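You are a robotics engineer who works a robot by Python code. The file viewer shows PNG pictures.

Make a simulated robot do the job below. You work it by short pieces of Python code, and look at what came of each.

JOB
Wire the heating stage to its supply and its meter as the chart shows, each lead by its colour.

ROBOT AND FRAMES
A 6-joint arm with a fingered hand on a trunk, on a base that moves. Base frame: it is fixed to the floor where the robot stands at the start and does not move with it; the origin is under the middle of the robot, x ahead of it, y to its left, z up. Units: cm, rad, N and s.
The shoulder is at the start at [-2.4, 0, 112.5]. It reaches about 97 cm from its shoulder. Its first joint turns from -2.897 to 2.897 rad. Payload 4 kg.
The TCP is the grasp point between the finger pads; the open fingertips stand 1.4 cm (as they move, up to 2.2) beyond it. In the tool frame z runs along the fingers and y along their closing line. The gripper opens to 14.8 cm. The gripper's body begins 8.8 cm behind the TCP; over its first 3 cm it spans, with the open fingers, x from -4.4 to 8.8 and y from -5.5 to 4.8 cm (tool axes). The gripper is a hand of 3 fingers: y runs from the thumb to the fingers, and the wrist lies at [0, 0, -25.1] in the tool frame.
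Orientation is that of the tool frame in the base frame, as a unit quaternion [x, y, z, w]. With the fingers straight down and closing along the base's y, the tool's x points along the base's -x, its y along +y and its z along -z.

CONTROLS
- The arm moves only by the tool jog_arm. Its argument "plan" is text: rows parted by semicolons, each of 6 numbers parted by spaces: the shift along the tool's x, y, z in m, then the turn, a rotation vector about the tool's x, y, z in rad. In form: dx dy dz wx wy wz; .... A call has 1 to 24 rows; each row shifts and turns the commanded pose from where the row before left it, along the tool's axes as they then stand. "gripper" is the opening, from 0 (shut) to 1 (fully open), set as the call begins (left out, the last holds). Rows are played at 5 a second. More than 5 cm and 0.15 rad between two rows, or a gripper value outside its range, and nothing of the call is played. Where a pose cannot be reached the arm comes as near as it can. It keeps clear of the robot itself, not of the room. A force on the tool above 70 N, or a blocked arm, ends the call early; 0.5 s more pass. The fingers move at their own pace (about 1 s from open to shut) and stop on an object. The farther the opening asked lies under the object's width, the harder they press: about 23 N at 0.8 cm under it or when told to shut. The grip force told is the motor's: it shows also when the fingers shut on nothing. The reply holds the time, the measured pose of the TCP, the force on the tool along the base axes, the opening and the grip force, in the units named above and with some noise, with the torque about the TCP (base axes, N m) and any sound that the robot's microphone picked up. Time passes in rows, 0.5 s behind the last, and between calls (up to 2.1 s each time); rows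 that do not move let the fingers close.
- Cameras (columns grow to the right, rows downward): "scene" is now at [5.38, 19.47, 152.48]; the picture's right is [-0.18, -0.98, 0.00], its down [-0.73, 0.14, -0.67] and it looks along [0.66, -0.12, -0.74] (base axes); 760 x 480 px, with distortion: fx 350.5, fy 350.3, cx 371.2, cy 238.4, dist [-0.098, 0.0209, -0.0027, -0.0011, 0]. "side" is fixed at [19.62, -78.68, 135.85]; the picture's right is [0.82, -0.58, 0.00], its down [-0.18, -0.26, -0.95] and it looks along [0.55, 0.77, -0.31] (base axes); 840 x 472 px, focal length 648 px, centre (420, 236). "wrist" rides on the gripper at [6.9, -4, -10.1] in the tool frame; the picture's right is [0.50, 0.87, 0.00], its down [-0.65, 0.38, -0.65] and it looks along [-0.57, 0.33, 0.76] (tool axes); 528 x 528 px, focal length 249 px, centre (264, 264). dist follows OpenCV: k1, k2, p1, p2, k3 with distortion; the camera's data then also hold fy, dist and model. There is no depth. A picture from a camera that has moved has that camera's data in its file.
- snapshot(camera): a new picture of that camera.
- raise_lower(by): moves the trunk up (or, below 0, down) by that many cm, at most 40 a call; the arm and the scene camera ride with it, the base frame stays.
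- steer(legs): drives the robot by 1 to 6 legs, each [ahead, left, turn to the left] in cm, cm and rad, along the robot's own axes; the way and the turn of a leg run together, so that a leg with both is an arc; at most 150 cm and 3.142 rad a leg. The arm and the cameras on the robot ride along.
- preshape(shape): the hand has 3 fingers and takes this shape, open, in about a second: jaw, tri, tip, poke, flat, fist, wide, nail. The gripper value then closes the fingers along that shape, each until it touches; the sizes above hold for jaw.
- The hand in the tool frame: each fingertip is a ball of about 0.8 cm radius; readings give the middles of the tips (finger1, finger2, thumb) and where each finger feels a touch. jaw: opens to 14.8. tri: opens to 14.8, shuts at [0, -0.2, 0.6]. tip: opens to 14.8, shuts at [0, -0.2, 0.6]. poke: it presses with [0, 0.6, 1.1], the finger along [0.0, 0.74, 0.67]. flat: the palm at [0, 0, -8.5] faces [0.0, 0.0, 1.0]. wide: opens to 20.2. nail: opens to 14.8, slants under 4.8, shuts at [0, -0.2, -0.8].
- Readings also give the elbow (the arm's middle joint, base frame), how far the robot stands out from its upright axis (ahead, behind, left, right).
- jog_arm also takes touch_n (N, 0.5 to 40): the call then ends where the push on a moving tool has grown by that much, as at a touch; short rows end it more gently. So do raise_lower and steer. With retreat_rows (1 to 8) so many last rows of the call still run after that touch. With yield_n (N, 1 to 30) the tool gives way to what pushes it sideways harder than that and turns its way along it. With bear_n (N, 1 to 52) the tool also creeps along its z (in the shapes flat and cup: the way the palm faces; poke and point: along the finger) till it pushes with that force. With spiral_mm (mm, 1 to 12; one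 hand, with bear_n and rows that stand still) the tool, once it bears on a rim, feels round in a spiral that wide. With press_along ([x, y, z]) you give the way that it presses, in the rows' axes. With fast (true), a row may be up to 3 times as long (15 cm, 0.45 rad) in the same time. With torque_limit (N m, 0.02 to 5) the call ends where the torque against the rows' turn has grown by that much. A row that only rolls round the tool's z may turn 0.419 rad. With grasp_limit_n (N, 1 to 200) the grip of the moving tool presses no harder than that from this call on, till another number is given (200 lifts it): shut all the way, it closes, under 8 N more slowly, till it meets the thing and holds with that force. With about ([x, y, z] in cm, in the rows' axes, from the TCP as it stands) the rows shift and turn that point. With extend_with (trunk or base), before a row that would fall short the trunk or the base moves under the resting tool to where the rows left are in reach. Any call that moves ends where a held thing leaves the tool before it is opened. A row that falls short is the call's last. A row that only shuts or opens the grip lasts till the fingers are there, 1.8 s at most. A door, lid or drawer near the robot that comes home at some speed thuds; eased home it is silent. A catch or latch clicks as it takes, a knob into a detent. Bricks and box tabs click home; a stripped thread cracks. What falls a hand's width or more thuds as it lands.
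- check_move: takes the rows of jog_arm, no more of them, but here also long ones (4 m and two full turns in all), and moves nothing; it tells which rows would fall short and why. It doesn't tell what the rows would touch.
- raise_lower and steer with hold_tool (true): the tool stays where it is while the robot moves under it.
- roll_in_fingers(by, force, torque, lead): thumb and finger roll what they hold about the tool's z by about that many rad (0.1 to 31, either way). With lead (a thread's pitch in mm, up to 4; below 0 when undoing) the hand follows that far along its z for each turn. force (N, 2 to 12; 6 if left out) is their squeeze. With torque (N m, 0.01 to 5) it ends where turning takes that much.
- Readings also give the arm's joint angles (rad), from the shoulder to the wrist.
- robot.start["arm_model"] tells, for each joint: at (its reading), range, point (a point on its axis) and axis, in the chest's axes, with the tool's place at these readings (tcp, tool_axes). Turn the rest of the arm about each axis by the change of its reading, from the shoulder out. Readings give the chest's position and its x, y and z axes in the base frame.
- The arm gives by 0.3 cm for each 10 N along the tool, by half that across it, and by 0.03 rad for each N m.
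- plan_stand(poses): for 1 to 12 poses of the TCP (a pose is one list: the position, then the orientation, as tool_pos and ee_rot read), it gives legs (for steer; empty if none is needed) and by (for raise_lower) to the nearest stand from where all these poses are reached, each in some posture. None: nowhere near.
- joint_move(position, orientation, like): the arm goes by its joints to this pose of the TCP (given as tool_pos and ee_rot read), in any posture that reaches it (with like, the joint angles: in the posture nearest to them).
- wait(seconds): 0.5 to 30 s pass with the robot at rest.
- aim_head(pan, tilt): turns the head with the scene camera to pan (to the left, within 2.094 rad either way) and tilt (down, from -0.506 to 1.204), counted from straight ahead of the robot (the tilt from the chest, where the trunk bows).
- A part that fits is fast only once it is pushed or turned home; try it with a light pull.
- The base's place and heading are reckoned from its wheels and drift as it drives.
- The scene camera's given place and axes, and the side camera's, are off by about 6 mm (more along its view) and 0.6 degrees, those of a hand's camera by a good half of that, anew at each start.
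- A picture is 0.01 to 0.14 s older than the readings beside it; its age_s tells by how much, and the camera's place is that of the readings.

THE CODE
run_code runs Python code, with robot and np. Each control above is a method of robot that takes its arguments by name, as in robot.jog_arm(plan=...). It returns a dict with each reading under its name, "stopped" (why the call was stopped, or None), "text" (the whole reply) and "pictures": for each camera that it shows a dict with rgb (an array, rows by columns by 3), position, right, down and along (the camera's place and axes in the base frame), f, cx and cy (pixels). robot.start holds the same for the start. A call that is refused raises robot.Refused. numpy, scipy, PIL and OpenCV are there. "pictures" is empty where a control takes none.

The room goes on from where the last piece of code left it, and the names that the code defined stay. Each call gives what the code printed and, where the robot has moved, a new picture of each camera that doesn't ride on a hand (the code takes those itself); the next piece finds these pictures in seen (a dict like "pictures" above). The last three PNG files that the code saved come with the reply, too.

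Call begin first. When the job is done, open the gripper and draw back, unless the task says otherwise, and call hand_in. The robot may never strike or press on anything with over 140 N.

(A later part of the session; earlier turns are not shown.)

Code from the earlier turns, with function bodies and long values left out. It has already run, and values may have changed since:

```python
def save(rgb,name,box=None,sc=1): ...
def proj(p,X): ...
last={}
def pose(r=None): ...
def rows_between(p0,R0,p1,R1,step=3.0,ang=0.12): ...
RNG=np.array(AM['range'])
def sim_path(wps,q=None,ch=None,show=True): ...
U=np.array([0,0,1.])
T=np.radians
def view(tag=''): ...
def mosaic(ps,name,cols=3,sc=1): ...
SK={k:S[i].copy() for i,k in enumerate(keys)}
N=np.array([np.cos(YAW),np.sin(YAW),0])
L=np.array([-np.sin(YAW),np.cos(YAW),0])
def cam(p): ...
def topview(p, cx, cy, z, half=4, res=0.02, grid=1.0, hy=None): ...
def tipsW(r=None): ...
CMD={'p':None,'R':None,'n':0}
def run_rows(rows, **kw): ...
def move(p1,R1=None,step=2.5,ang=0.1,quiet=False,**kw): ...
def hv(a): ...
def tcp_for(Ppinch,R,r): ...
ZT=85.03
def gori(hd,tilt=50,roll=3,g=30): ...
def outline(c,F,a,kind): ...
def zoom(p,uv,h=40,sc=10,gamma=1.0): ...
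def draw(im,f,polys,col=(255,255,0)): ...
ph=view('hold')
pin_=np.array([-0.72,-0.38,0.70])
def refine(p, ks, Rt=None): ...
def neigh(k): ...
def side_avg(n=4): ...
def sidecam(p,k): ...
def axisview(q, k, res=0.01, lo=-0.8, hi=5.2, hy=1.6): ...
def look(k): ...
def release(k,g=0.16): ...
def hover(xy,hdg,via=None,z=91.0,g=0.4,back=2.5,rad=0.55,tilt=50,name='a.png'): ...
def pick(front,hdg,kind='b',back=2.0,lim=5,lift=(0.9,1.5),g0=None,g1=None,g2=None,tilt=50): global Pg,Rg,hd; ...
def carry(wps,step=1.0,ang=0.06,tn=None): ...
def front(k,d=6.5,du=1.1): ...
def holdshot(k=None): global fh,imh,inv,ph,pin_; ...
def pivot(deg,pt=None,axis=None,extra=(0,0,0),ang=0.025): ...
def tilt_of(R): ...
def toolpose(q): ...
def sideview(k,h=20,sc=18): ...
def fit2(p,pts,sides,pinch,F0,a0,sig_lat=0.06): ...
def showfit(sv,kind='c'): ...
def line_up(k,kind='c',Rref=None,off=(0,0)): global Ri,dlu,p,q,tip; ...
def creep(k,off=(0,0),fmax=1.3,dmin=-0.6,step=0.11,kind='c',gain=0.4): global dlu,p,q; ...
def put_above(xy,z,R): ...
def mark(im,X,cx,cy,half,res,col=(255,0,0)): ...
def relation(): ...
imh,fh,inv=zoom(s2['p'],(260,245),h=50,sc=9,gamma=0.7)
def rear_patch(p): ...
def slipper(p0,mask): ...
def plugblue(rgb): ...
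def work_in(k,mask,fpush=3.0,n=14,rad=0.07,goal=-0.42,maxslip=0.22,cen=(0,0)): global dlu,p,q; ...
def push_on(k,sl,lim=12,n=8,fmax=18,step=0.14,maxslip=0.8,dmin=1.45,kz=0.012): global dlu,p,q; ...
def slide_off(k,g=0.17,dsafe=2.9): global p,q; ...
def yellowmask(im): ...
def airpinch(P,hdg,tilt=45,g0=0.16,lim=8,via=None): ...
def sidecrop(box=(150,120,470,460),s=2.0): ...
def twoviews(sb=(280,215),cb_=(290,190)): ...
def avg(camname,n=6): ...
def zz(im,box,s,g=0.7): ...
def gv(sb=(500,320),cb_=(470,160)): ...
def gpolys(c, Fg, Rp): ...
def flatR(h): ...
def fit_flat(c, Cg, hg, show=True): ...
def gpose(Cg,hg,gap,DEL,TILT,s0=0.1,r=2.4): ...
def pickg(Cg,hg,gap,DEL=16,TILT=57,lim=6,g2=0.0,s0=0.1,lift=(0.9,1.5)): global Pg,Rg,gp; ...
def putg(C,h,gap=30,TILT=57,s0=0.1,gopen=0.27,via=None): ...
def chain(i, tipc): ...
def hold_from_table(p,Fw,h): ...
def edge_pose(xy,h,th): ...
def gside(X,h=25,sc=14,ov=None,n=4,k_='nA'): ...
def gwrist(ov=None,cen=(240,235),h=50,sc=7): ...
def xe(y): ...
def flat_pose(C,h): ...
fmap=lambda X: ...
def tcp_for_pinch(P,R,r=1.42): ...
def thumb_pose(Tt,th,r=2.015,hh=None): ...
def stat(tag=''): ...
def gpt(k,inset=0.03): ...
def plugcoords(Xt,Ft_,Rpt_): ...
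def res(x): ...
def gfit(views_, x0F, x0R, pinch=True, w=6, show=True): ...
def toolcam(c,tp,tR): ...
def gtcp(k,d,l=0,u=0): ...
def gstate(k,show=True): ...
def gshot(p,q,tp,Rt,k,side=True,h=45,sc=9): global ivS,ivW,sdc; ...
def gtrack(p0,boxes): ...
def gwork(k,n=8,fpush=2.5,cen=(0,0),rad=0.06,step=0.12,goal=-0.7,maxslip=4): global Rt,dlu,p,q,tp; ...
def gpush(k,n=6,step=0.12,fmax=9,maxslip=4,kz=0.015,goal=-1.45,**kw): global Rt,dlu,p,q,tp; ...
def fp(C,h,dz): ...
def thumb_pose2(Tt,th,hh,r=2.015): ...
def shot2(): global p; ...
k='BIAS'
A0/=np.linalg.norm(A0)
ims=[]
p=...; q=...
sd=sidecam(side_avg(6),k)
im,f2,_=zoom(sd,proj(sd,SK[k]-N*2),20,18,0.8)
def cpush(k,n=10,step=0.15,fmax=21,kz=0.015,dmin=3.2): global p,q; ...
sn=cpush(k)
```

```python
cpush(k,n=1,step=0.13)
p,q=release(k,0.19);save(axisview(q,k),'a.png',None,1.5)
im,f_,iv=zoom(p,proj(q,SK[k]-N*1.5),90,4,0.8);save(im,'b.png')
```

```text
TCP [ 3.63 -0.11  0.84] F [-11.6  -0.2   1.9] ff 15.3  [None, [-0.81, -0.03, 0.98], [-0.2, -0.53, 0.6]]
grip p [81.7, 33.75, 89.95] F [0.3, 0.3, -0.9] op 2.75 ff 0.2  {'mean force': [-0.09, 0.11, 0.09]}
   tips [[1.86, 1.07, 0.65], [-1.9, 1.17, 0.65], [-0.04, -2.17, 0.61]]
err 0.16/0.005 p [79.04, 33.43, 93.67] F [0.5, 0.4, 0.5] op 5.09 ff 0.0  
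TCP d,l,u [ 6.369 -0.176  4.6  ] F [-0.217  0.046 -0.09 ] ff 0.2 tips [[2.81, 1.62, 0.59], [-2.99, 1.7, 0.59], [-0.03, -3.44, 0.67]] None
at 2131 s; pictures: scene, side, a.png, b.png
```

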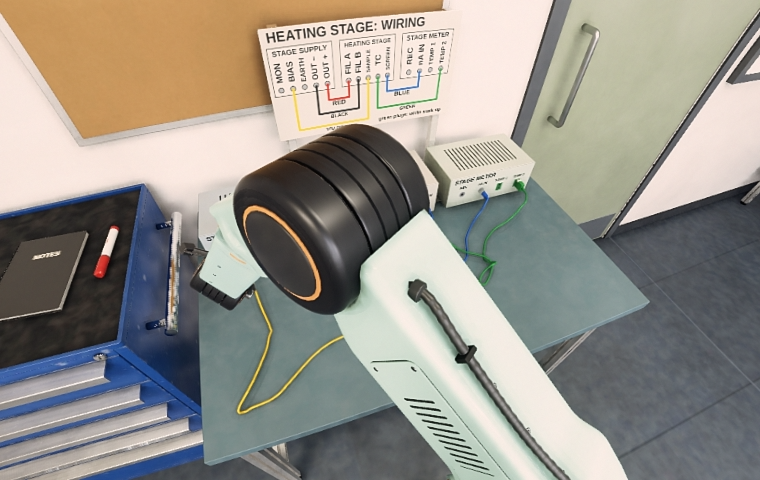

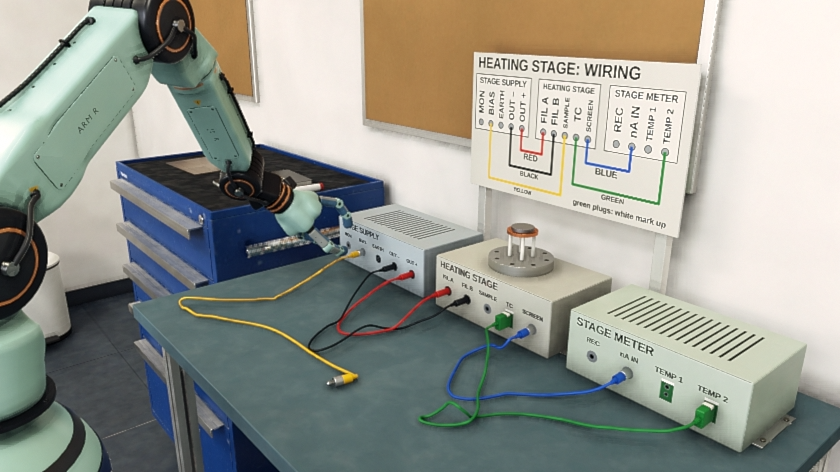

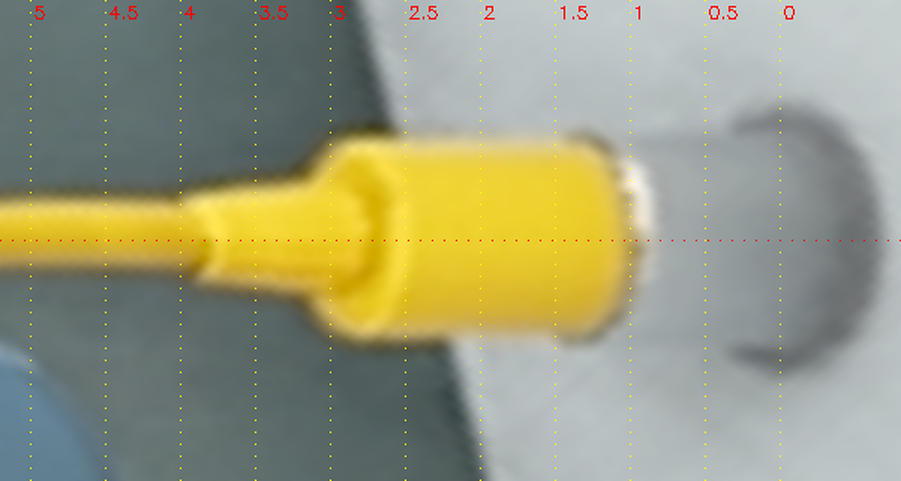

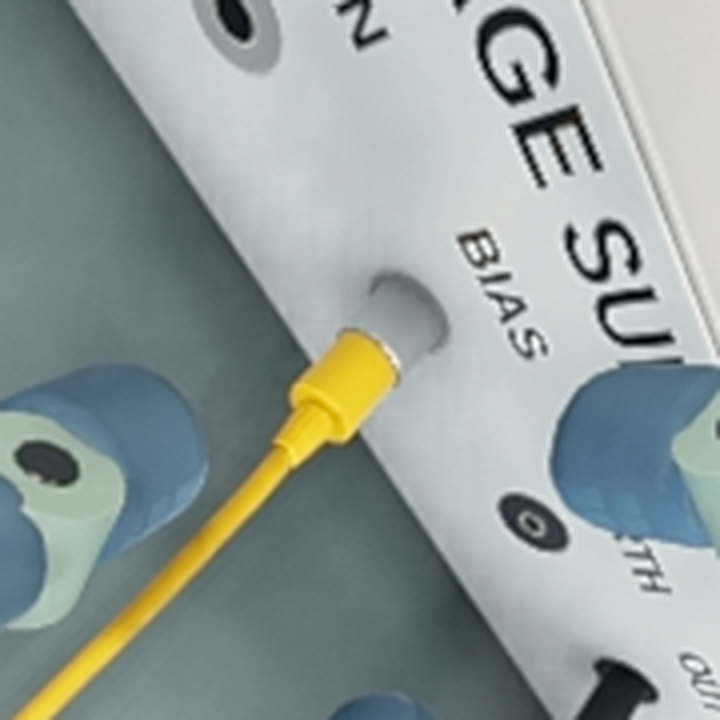

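```python
move(CMD['p']-N*3+U*5,step=1.5,quiet=True)
via=[(np.array([68,18,99.]),gori(T(-35),50,0))]
c=hover((59.5,-3),-80,via=via,z=93,g=0.55,back=3.0,rad=0.7,tilt=48)
if c: save(topview(c,59,-2,ZT+0.5,9,0.02),'a.png')
```

```text
-> [68. 18. 99.] q [-0.707  0.462  2.007  1.756 -0.94   0.311] min|j6| 0.58 margin 0.56 jump 0.04 e 0.0000
  -> [58.979 -0.046 97.   ] q [-0.459  0.413  2.138  2.092 -1.072  0.607] min|j6| 0.96 margin 0.43 jump 0.03 e 0.0000
  -> [58.979 -0.046 93.   ] q [-0.453  0.511  2.136  2.039 -1.024  0.702] min|j6| 1.02 margin 0.43 jump 0.03 e 0.0000
 p [58.89, 0.14, 93.02] F [-0.7, 0.0, 0.0] op 8.09 ff 0.2
at 2138 s; pictures: scene, side, a.png
```

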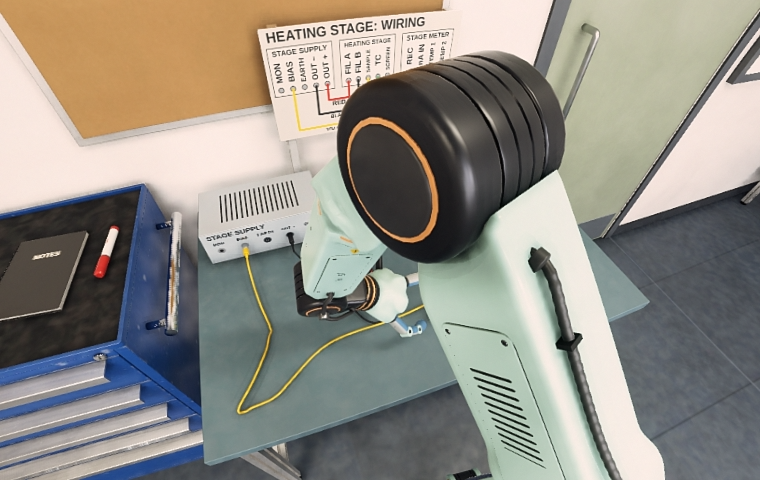

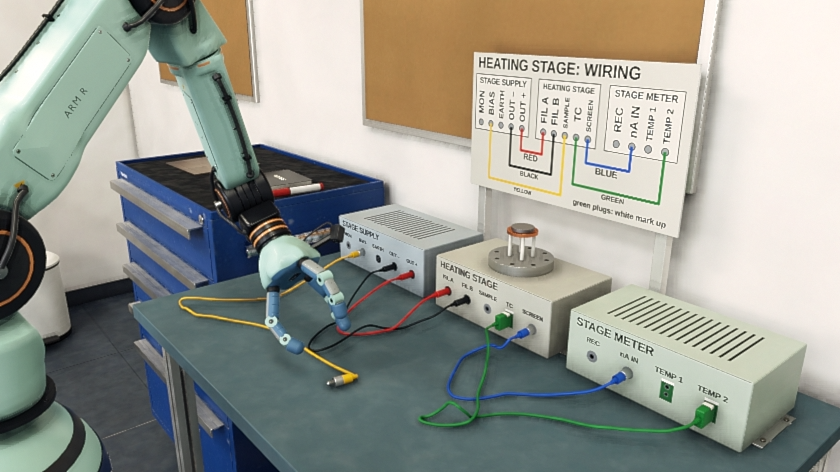

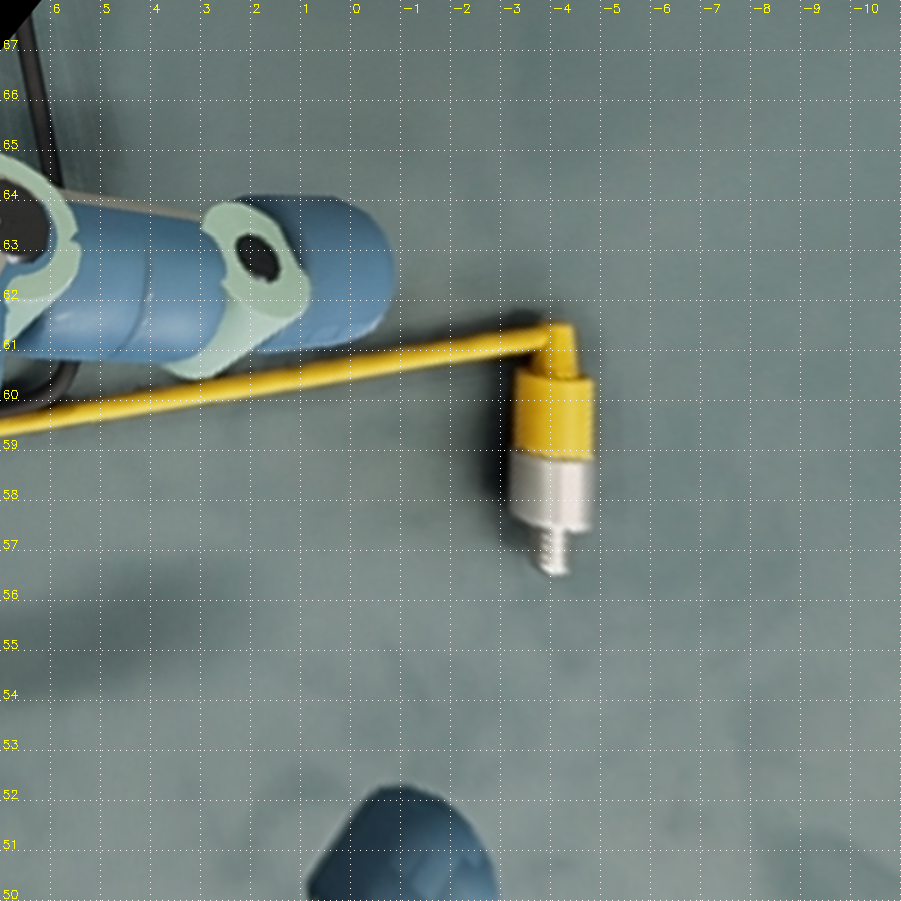

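```python
print(RNG)
for tilt in (50,45):
  for hdg in (-130,-150,-165,-181):
    wps=[]
    for h in np.linspace(-80,hdg,4)[1:]: wps.append((np.array([59.5,-4,93.]),gori(T(h),tilt,2)))
    wps.append((np.array([59.5,-4,86.8]),gori(T(hdg),tilt,2)))
    ok,q_=sim_path(wps,show=False);print(tilt,hdg,ok,q_.round(2))
```

```text
[[-2.862  2.862]
 [-1.466  2.059]
 [ 0.     0.   ]
 [ 0.035  2.566]
 [-2.862  2.862]
 [-2.007  2.007]
 [-3.002  3.002]]
50 -130 True [-0.2   0.85  0.    1.6   2.59 -1.35  0.75]
50 -150 True [-0.1   0.91  0.    1.44  2.79 -1.49  0.83]
50 -165 False [-0.02  0.95  0.    1.35  2.94 -1.56  0.92]
50 -181 False [ 0.06  0.97  0.    1.3   3.09 -1.61  1.04]
45 -130 True [-0.18  0.8   0.    1.66  2.6  -1.25  0.74]
45 -150 True [-0.09  0.86  0.    1.51  2.8  -1.38  0.83]
45 -165 False [-0.02  0.89  0.    1.43  2.94 -1.46  0.92]
45 -181 False [ 0.06  0.91  0.    1.39  3.09 -1.5   1.04]
at 2138 s; pictures: none, as the robot has not moved
```

```python
via=[(np.array([59.5,-3,95.]),gori(T(-105),48,2)),(np.array([60.5,-3,95.]),gori(T(-130),48,2))]
c=hover((59.0,-4.0),-152,via=via,z=92,g=0.5,back=2.5,rad=0.7,tilt=48)
print(last['joint angles'])
```

```text
-> [59.5 -3.  95. ] q [-0.319  0.564  1.888  2.362 -1.228  0.61 ] min|j6| 1.05 margin 0.46 jump 0.05 e 0.0000
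  -> [60.5 -3.  95. ] q [-0.212  0.689  1.605  2.621 -1.453  0.675] min|j6| 1.26 margin 0.24 jump 0.04 e 0.0000
  -> [61.207 -2.826 96.   ] q [-0.112  0.763  1.405  2.819 -1.634  0.814] min|j6| 1.48 margin 0.04 jump 0.03 e 0.0000
  -> [61.207 -2.826 92.   ] q [-0.111  0.832  1.399  2.819 -1.574  0.834] min|j6| 1.57 margin 0.04 jump 0.02 e 0.0000
 p [61.15, -2.87, 91.88] F [0.5, 0.6, 0.2] op 7.29 ff 0.1  
[-0.112, 0.834, 0.0, 1.398, 2.819, -1.571, 0.829]
at 2143 s; pictures: scene, side, a.png
```

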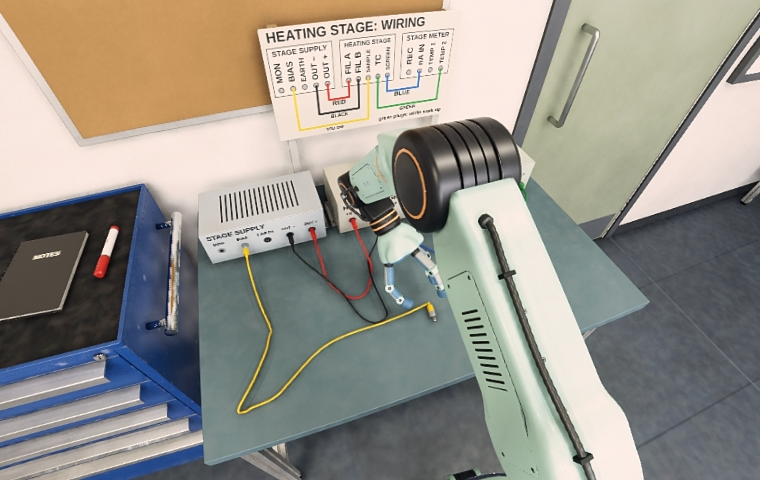

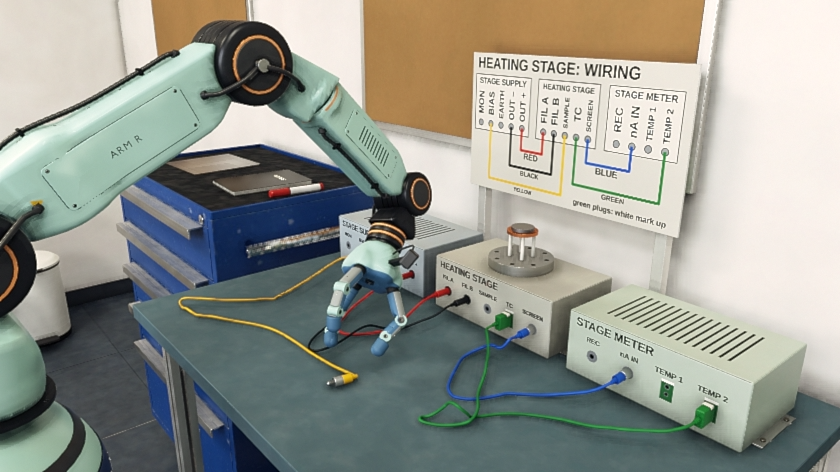

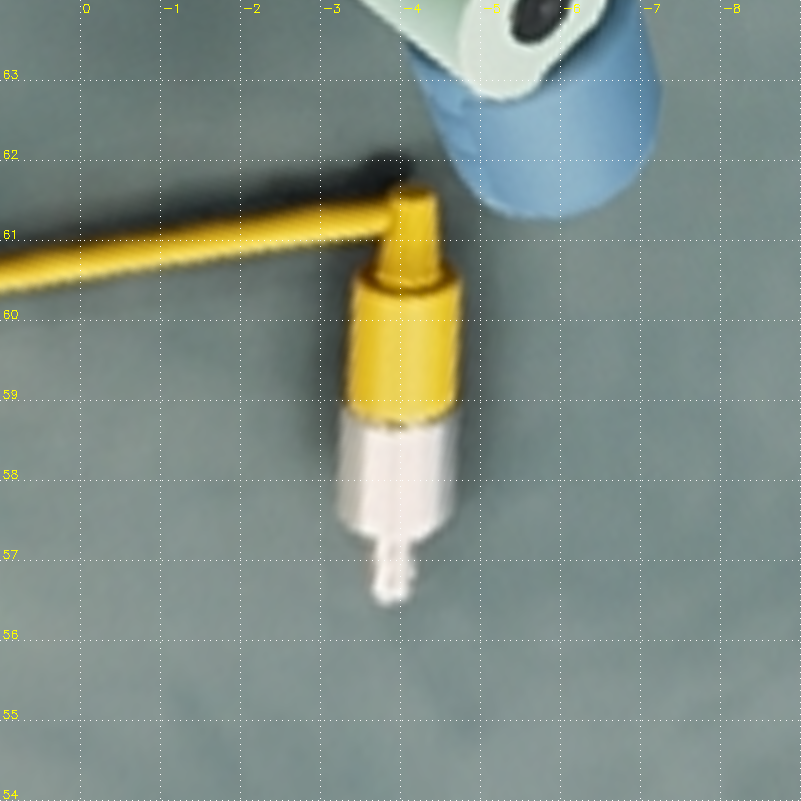

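```python
Pk=np.array([59.45,-4.03]);fr=Pk+hv(T(-152))[:2]*2.0
pick(fr,-152,kind='c',back=2.0,g0=0.195,g1=0.15,g2=0.065,tilt=48,lift=(0.7,0.9))
```

```text
err 0.29/0.003 p [59.13, -3.87, 87.6] F [-0.3, 0.2, 0.7] op 2.9 ff 0.0  
down z 87.08 op 2.89 ff 0.1 F [0.03, 0.18, 3.31] 
    tips [[1.97, 1.06, 0.55], [-1.9, 1.08, 0.69], [-0.01, -2.26, 0.68]] 
    touch [None, [-2.58, 1.02, 1.12], [-0.54, -2.38, 1.47]] 
    W [None, [58.53, -1.87, 84.97], [60.12, -5.52, 84.93]] tipz [88.372 85.73  85.85 ]
down z 87.05 op 2.19 ff 0.1 F [-0.17, -0.04, 3.11] 
    tips [[1.58, 0.94, 0.65], [-1.63, 0.96, 0.62], [-0.03, -1.92, 0.56]] 
    touch [None, [-2.35, 0.78, 1.11], [-0.5, -2.03, 1.49]] 
    W [None, [58.73, -2.15, 85.02], [59.94, -5.31, 85.03]] tipz [87.98  85.884 86.002]
closed z 86.82 op 1.16 ff 4.5 F [1.3, -0.81, 6.61] 
    tips [[0.81, 0.45, 0.38], [-1.16, 0.95, 0.63], [-0.1, -1.29, 0.47]] 
    touch [[0.61, 0.33, 1.19], [-1.03, 0.23, 0.59], [-0.32, -0.87, 0.87]] 
    W [[58.14, -4.55, 86.54], [59.07, -3.26, 85.82], [59.47, -4.53, 85.73]] tipz [87.254 85.95  86.005]
lift z 87.17 op 1.05 ff 2.6 F [-0.02, -0.18, -0.38] 
    tips [[0.67, 0.4, 0.39], [-0.95, 0.94, 0.63], [0.02, -1.44, 0.64]] 
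    touch [None, [-0.92, 0.27, 0.6], [-0.3, -0.91, 0.78]] 
    W [None, [58.93, -3.23, 86.25], [59.47, -4.45, 86.14]] tipz [87.488 86.44  86.265]
lift z 88.16 op 1.05 ff 2.8 F [0.37, 0.14, 0.16] 
    tips [[0.67, 0.4, 0.39], [-0.95, 0.94, 0.63], [0.02, -1.44, 0.64]] 
    touch [None, [-0.88, 0.38, 0.64], [-0.28, -0.87, 0.77]] 
    W [None, [58.79, -3.31, 87.28], [59.42, -4.55, 87.16]] tipz [88.478 87.43  87.256]
at 2158 s; pictures: scene, side, b.png
```

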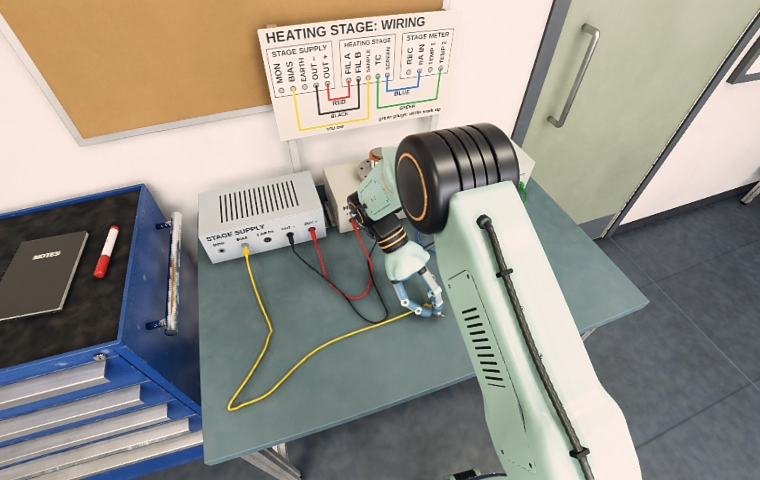

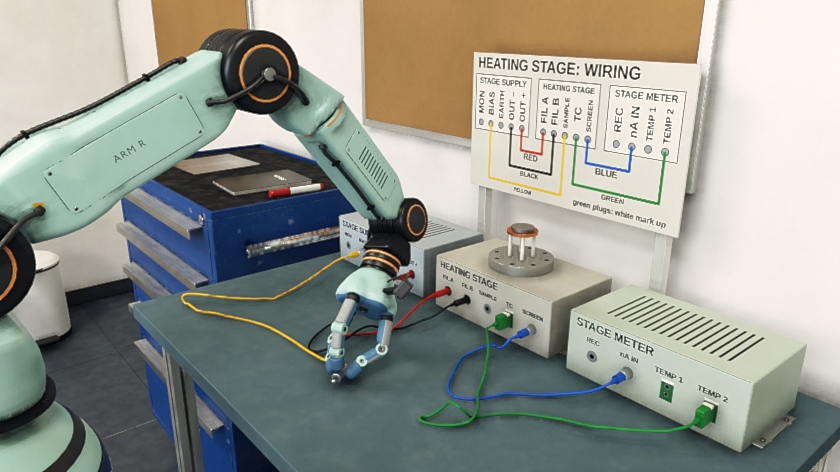

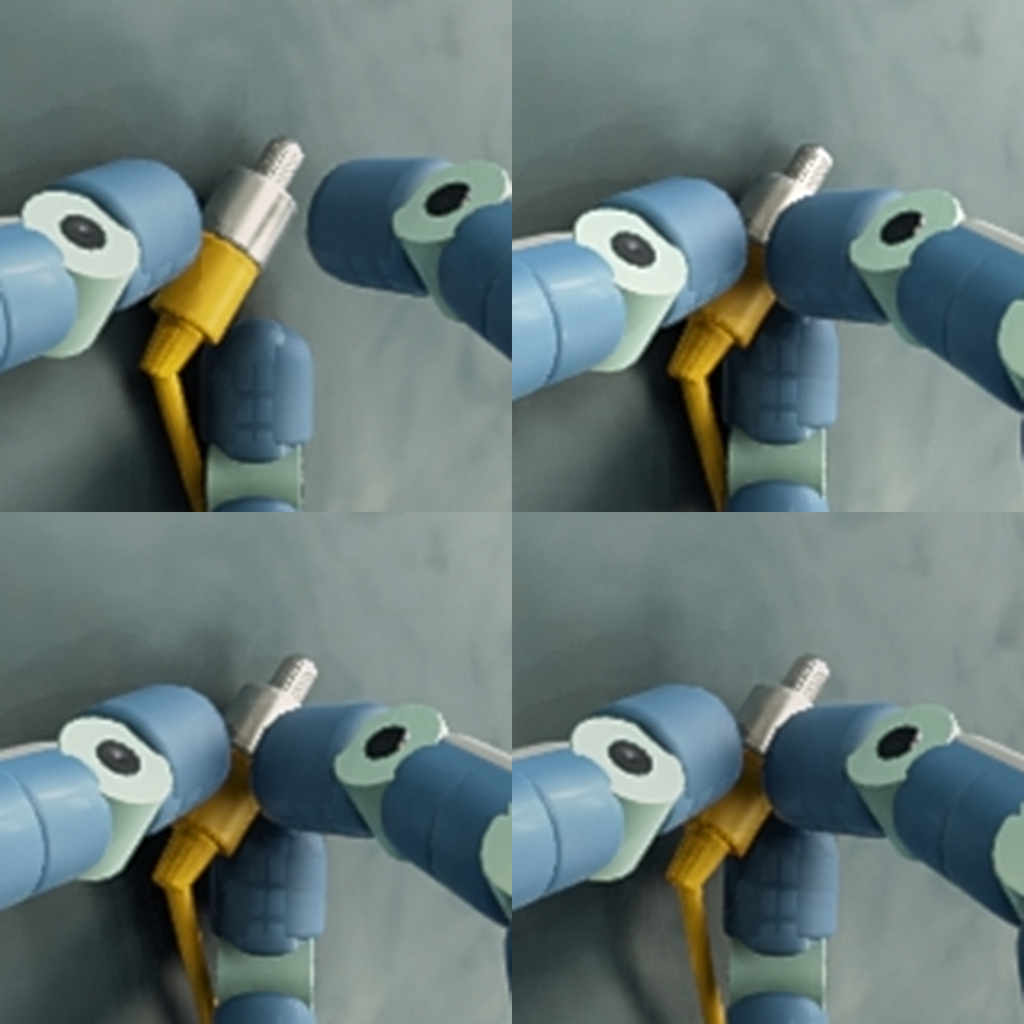

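```python
k='SAMPLE'
wps=[(np.array([59.5,-4.5,91.]),gori(T(-140),48,2)),(np.array([60,-5.5,91.]),gori(T(-100),50,2)),(np.array([63,-5.5,91.]),gori(T(-65),50,2)),(np.array([70,-3.5,92.]),gori(T(-30),52,2)),(front(k,10,1.5)+L*1.0,gori(T(-15),52,2))]
ok=carry(wps,step=0.9,ang=0.06)
holdshot()
s1=sideview(k);save(s1['raw'],'a.png')
```

```text
-> [59.5 -4.5 91. ] q [-0.14   0.776  1.567  2.697 -1.434  0.752] min|j6| 1.43 margin 0.08 jump 0.03 e 0.0000
  -> [60.  -5.5 91. ] q [-0.288  0.643  1.929  2.226 -1.138  0.668] min|j6| 1.14 margin 0.20 jump 0.05 e 0.0000
  -> [63.  -5.5 91. ] q [-0.304  0.538  2.223  1.612 -0.897  0.762] min|j6| 0.90 margin 0.34 jump 0.07 e 0.0000
  -> [70.  -3.5 92. ] q [-0.165  0.495  2.323  0.787 -0.777  0.898] min|j6| 0.78 margin 0.24 jump 0.08 e 0.0000
  -> [78.043 -2.492 90.533] q [-0.049  0.592  2.129  0.387 -0.637  0.947] min|j6| 0.64 margin 0.27 jump 0.07 e 0.0000
err 0.17/0.004 p [59.53, -4.35, 90.92] F [-0.2, 0.4, 0.1] op 1.05 ff 3.5  {'touch': [[0.35, 0.21, 0.98], [-0.98, 0.34, 0.58], [-0.4, -0.94, 0.73]]}
err 0.10/0.006 p [60.06, -5.43, 90.95] F [-0.1, 0.9, 0.0] op 0.99 ff 2.3  {'touch': [None, [-1.03, 0.2, 0.73], [-0.37, -0.84, 0.79]]}
err 0.15/0.010 p [63.07, -5.58, 90.9] F [-0.9, 0.2, -0.2] op 1.04 ff 2.2  {'touch': [None, [-1.01, 0.18, 0.69], [-0.39, -0.95, 0.83]]}
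err 0.12/0.005 p [69.9, -3.48, 92.06] F [0.0, 0.4, 0.5] op 1.03 ff 2.8  {'touch': [None, [-0.98, 0.2, 0.67], [-0.31, -0.92, 0.8]]}
err 0.15/0.007 p [77.99, -2.6, 90.44] F [-0.3, 0.5, 1.1] op 1.0 ff 0.7  {'touch': [None, [-0.96, 0.13, 0.74], [-0.56, -0.87, 0.77]]}
pinch [-0.727 -0.27   0.688] ff 2.0 [None, [-0.93, 0.24, 0.68], [-0.47, -0.75, 0.71]]
['SAMPLE'] [ 0.029  0.025 -0.032]
at 2172 s; pictures: scene, side, b.png, a.png
```

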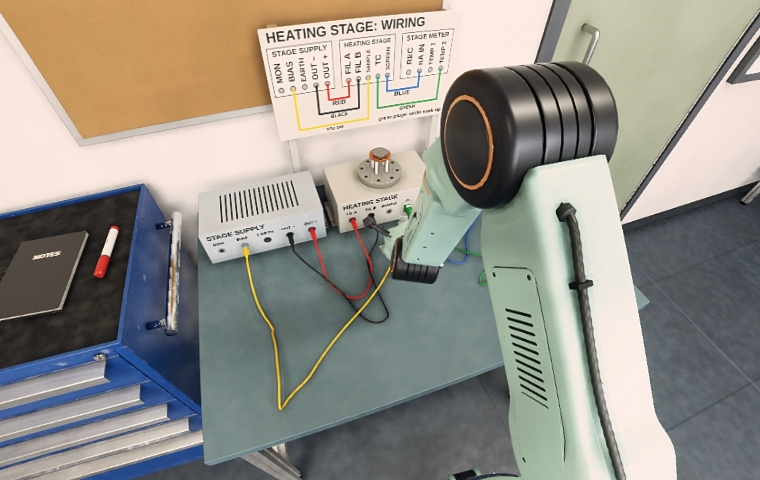

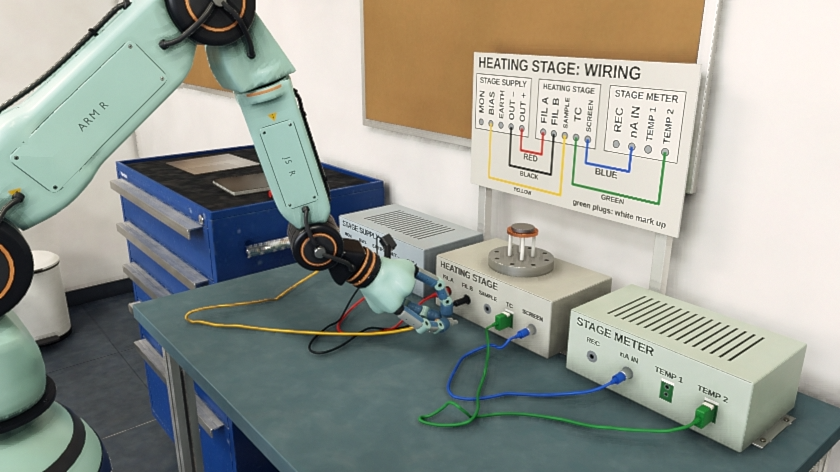

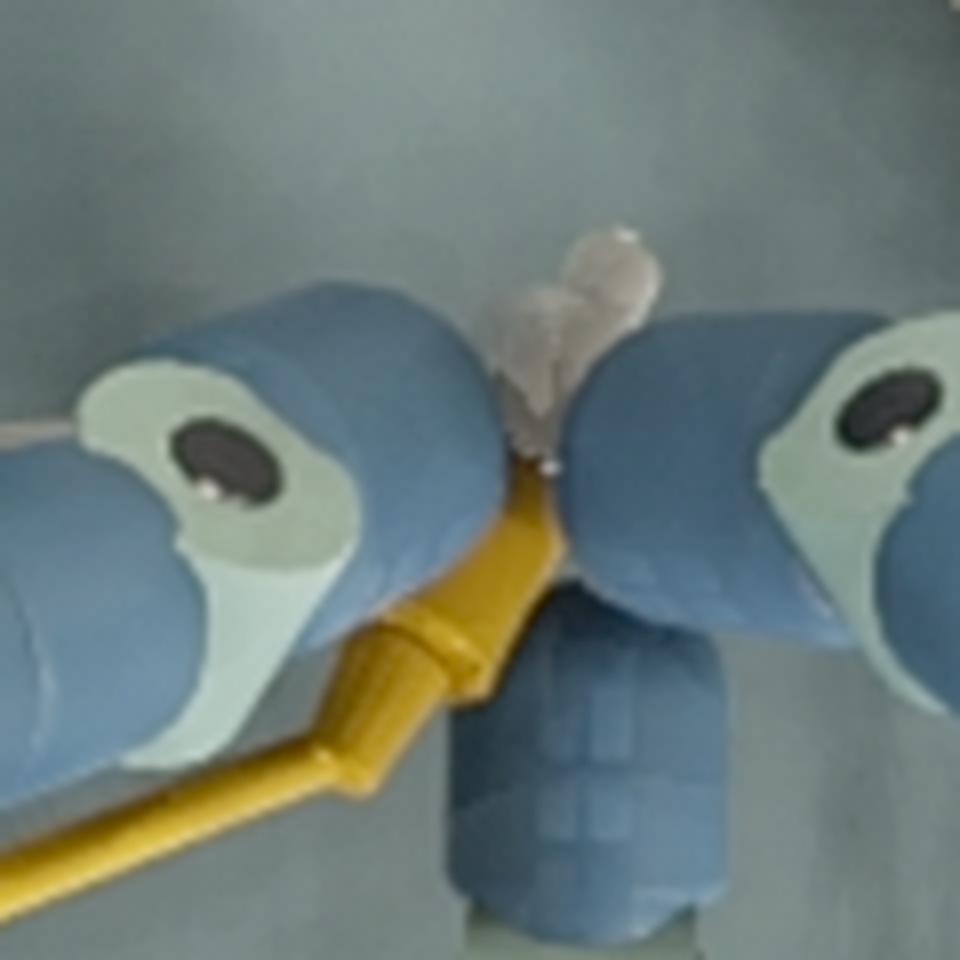

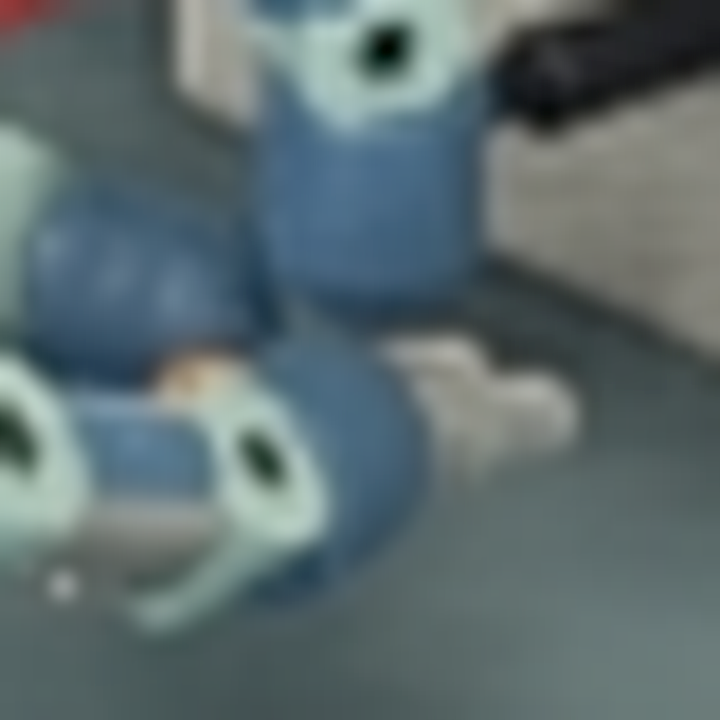

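```python
F,a=fit2(ph,[(0.85,inv((625,260))),(-3.0,inv((412,662))),(-3.9,inv((345,765)))],[(s1,[(0.6,(545,415)),(-0.2,(460,412))])],pin_,np.array([0.2,0.2,2.6]),A0)
showfit(s1);relation();print(last['fingertips'])
```

```text
fit F [0.188 0.069 2.751] a [0.453 0.182 0.872] dev deg [-4.143 10.676] alpha 29.3 res [-0.1  0.7 -0.7 -0.8  1.   0.2 -0.6  1.1 -0.1 -0.8  0.1 -1.  -0.2  0.5]
s -1.61 up 1.68 lat 0.01
s -2.34 up 0.40 lat 1.08
s -2.27 up 0.35 lat -1.27
[[0.73, 0.52, 0.53], [-1.08, 0.77, 0.58], [0.02, -1.31, 0.53]]
at 2172 s; pictures: a.png
```

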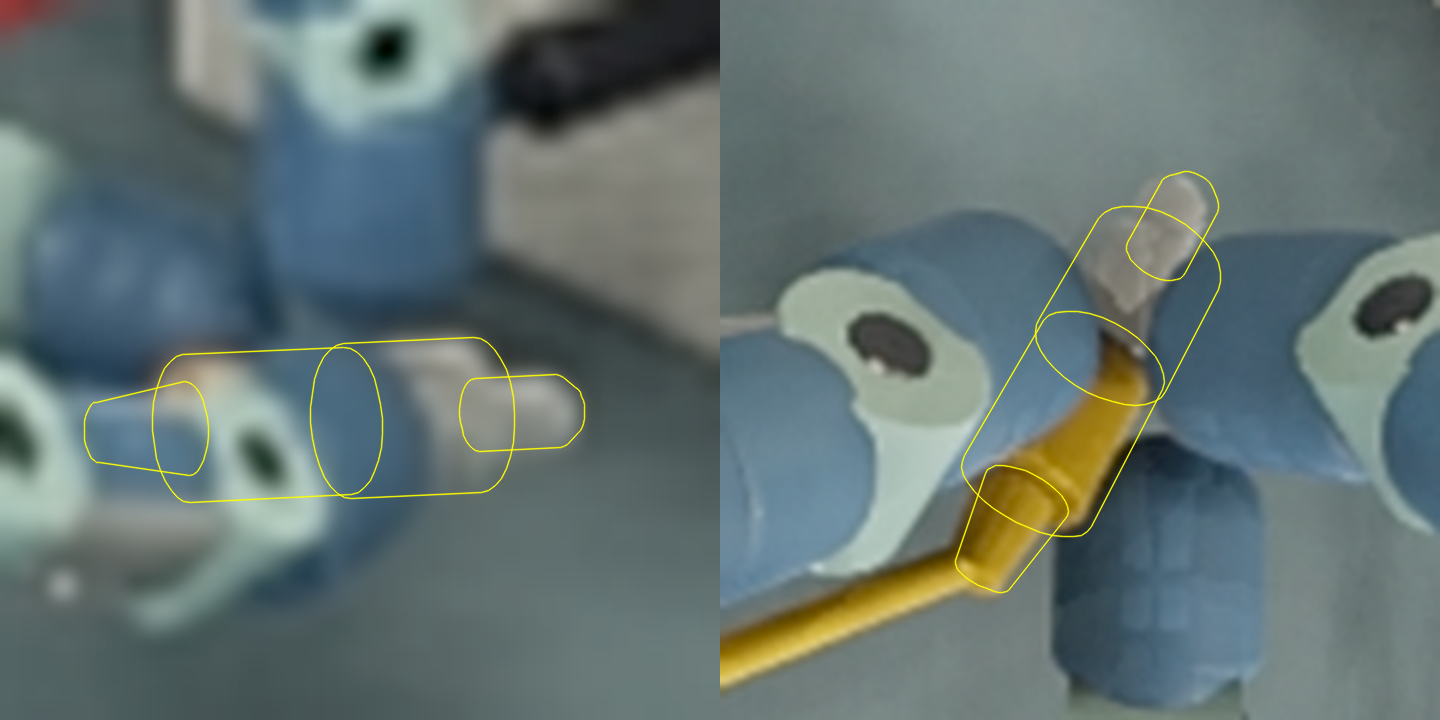

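```python
hdg=-25;Rg=gori(T(hdg),52,2);Pk=np.array([68.5,-1.0,85.9]);Pg=tcp_for(Pk,Rg,1.4)
ok=carry([(Pg+U*3.5+hv(T(hdg))*2,Rg),(Pg+U*1.5,Rg)],step=0.8,ang=0.05)
move(Pg+U*0.1,Rg,step=0.3,touch_n=2)
stat('down')
run_rows([[0]*6]*4,gripper=0.135,grasp_limit_n=200);stat('open')
p=view();save(topview(cam(p),69,-1.2,ZT+0.7,4,0.01),'a.png');print(tipsW())
```

```text
-> [70.297 -1.872 90.29 ] q [-0.168  0.542  2.327  0.661 -0.806  0.959] min|j6| 0.66 margin 0.24 jump 0.05 e 0.0000
  -> [68.485 -1.027 88.29 ] q [-0.2    0.594  2.363  0.65  -0.88   1.024] min|j6| 0.84 margin 0.20 jump 0.04 e 0.0000
err 1.81/0.037 p [72.09, -2.07, 90.48] F [-0.1, 0.4, 0.0] op 0.92 ff 0.2 STOP:stopped in row 10: the held thing left the tool 
err 0.12/0.003 p [68.55, -0.93, 86.92] F [0.7, 0.1, 1.8] op 0.95 ff 0.1 STOP:stopped in row 18: the force on the tool changed by as much as was asked 
down op 0.95 ff 0.0 F [0.28, -0.04, 1.0] touch None 
    [[69.58, -1.44, 87.54], [68.14, -1.88, 86.02], [69.06, 0.12, 86.14]] [[1.03, 0.6, 0.53], [-1.11, 0.59, 0.56], [0.02, -1.31, 0.53]]
open op 2.00 ff 0.1 F [-1.07, -1.57, 4.76] touch None 
    [[69.86, -1.75, 88.22], [67.8, -2.46, 85.96], [69.09, 0.42, 86.07]] [[1.53, 0.91, 0.51], [-1.6, 0.93, 0.62], [-0.05, -1.82, 0.6]]
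[[69.853 -1.774 88.228]
 [67.795 -2.477 85.974]
 [69.083  0.403 86.077]]
at 2182 s; pictures: scene, side, a.png
```

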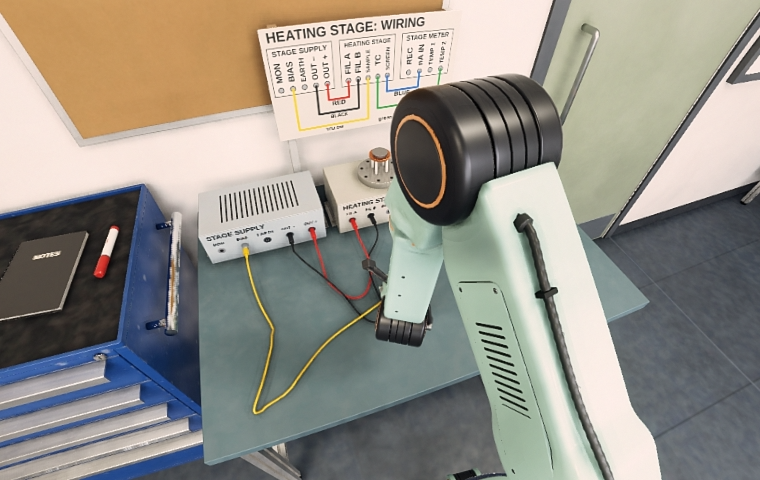

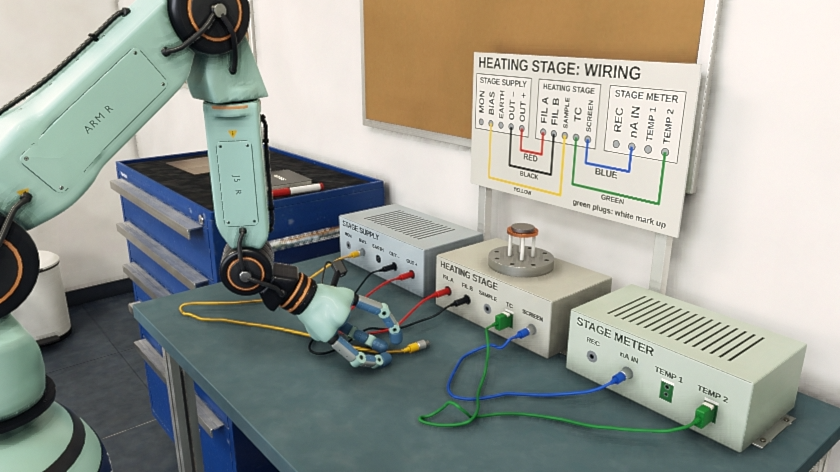

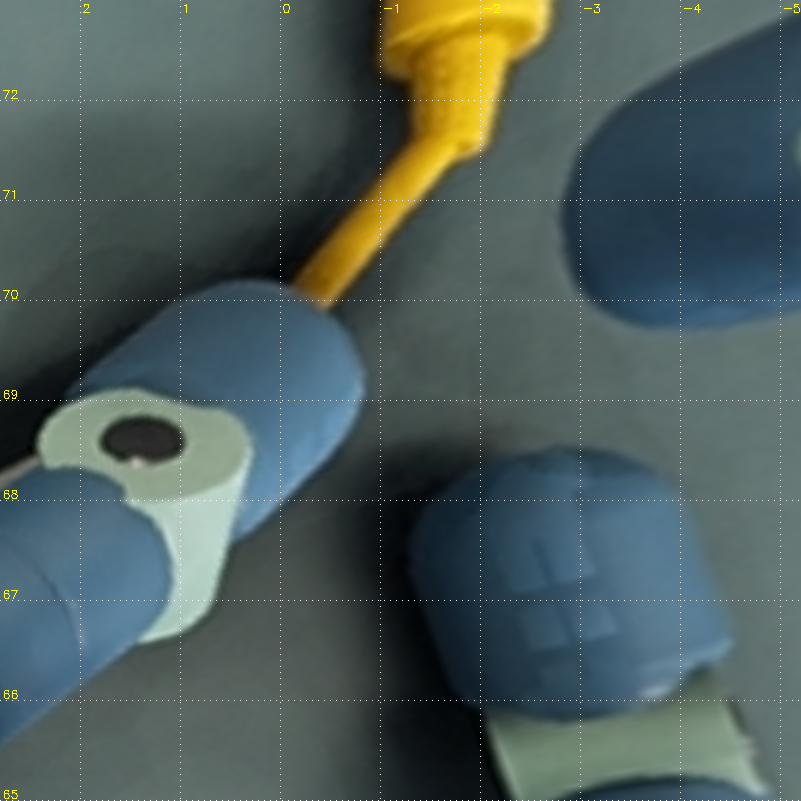

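```python
move(CMD['p']+U*4,step=0.7,quiet=True)
c=hover((74,-2.2),-12,z=92,g=0.45,back=2.5,rad=0.7,tilt=52)
if c: save(topview(c,74,-2,ZT+0.4,10,0.025),'b.png')
```

```text
-> [71.555 -1.68  96.   ] q [-0.047  0.364  2.365  0.293 -0.64   1.005] min|j6| 0.64 margin 0.18 jump 0.11 e 0.0000
  -> [71.555 -1.68  92.   ] q [-0.046  0.484  2.354  0.256 -0.744  1.052] min|j6| 0.68 margin 0.20 jump 0.04 e 0.0000
 p [71.43, -1.77, 92.04] F [-0.7, 0.6, 0.4] op 6.54 ff 0.0
at 2186 s; pictures: scene, side, a.png, b.png
```

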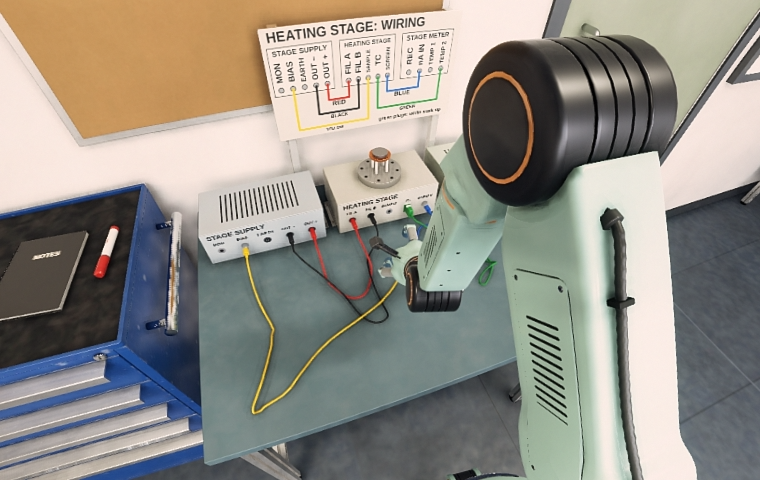

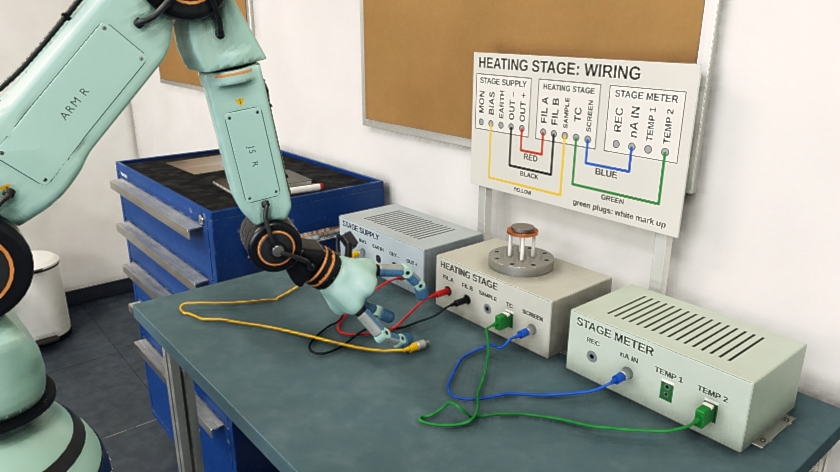

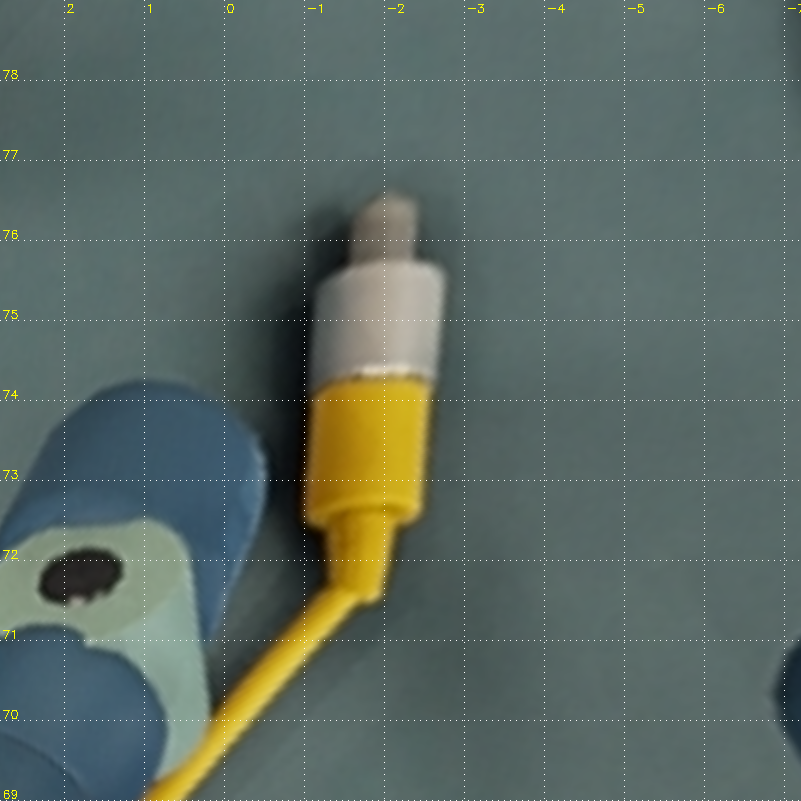

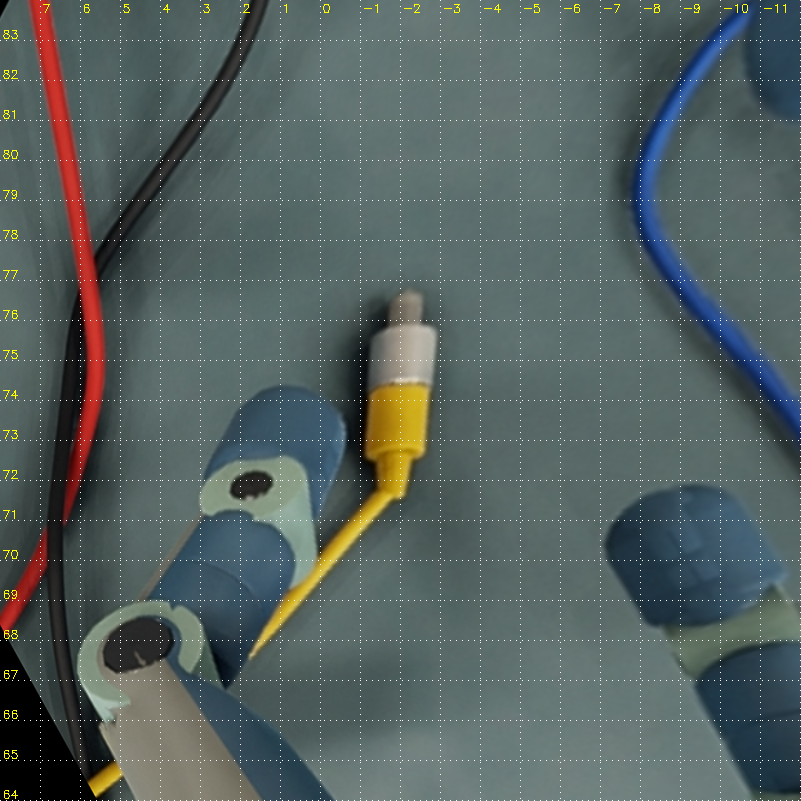

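```python
pick((75.55,-1.97),-4.6,kind='c',back=2.0,g0=0.17,g1=0.135,g2=0.065)
```

```text
err 0.27/0.003 p [73.48, -1.63, 87.73] F [-0.6, 0.9, -0.8] op 2.41 ff 0.1  
down z 87.11 op 2.47 ff 0.1 F [-0.08, 0.39, 2.64] 
    tips [[1.8, 0.94, 0.57], [-1.69, 0.98, 0.69], [0.02, -1.99, 0.54]] 
    touch [None, [-2.51, 0.87, 1.06], [-0.53, -2.22, 1.53]] 
    W [None, [72.97, -3.67, 85.03], [73.74, -0.05, 84.98]] tipz [88.305 85.866 86.071]
down z 86.86 op 1.66 ff 0.6 F [0.44, 1.33, 7.05] 
    tips [[1.14, 0.71, 0.46], [-1.31, 0.84, 0.54], [0.03, -1.45, 0.54]] 
    touch [None, [-1.55, 0.42, 0.85], [-0.47, -1.43, 1.31]] 
    W [None, [73.29, -2.86, 85.41], [73.82, -0.74, 85.2]] tipz [87.599 85.916 86.024]
closed z 86.66 op 1.45 ff 4.8 F [-1.34, -0.22, 5.04] 
    tips [[0.72, 0.41, 0.3], [-1.06, 0.77, 0.42], [-0.03, -1.42, 0.49]] 
    touch [[0.42, 0.24, 1.16], [-0.96, 0.22, 0.59], [-0.39, -1.15, 0.81]] 
    W [[74.75, -1.94, 86.29], [73.49, -2.49, 85.7], [73.66, -1.02, 85.47]] tipz [87.106 85.939 85.825]
lift z 87.44 op 1.46 ff 2.5 F [0.21, -0.23, -0.77] 
    tips [[0.81, 0.38, 0.43], [-1.24, 0.71, 0.5], [-0.07, -1.5, 0.45]] 
    touch [None, [-1.04, 0.1, 0.6], [-0.39, -1.06, 0.7]] 
    W [None, [73.24, -2.36, 86.38], [73.41, -1.04, 86.35]] tipz [87.849 86.527 86.572]
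lift z 89.07 op 1.49 ff 3.1 F [0.12, 0.15, -0.39] 
    tips [[0.81, 0.38, 0.43], [-1.19, 0.7, 0.49], [-0.07, -1.5, 0.45]] 
    touch [None, [-0.99, 0.1, 0.65], [-0.37, -1.0, 0.69]] 
    W [None, [73.4, -2.35, 88.01], [73.52, -1.1, 88.02]] tipz [89.479 88.194 88.202]
at 2201 s; pictures: scene, side, b.png
```

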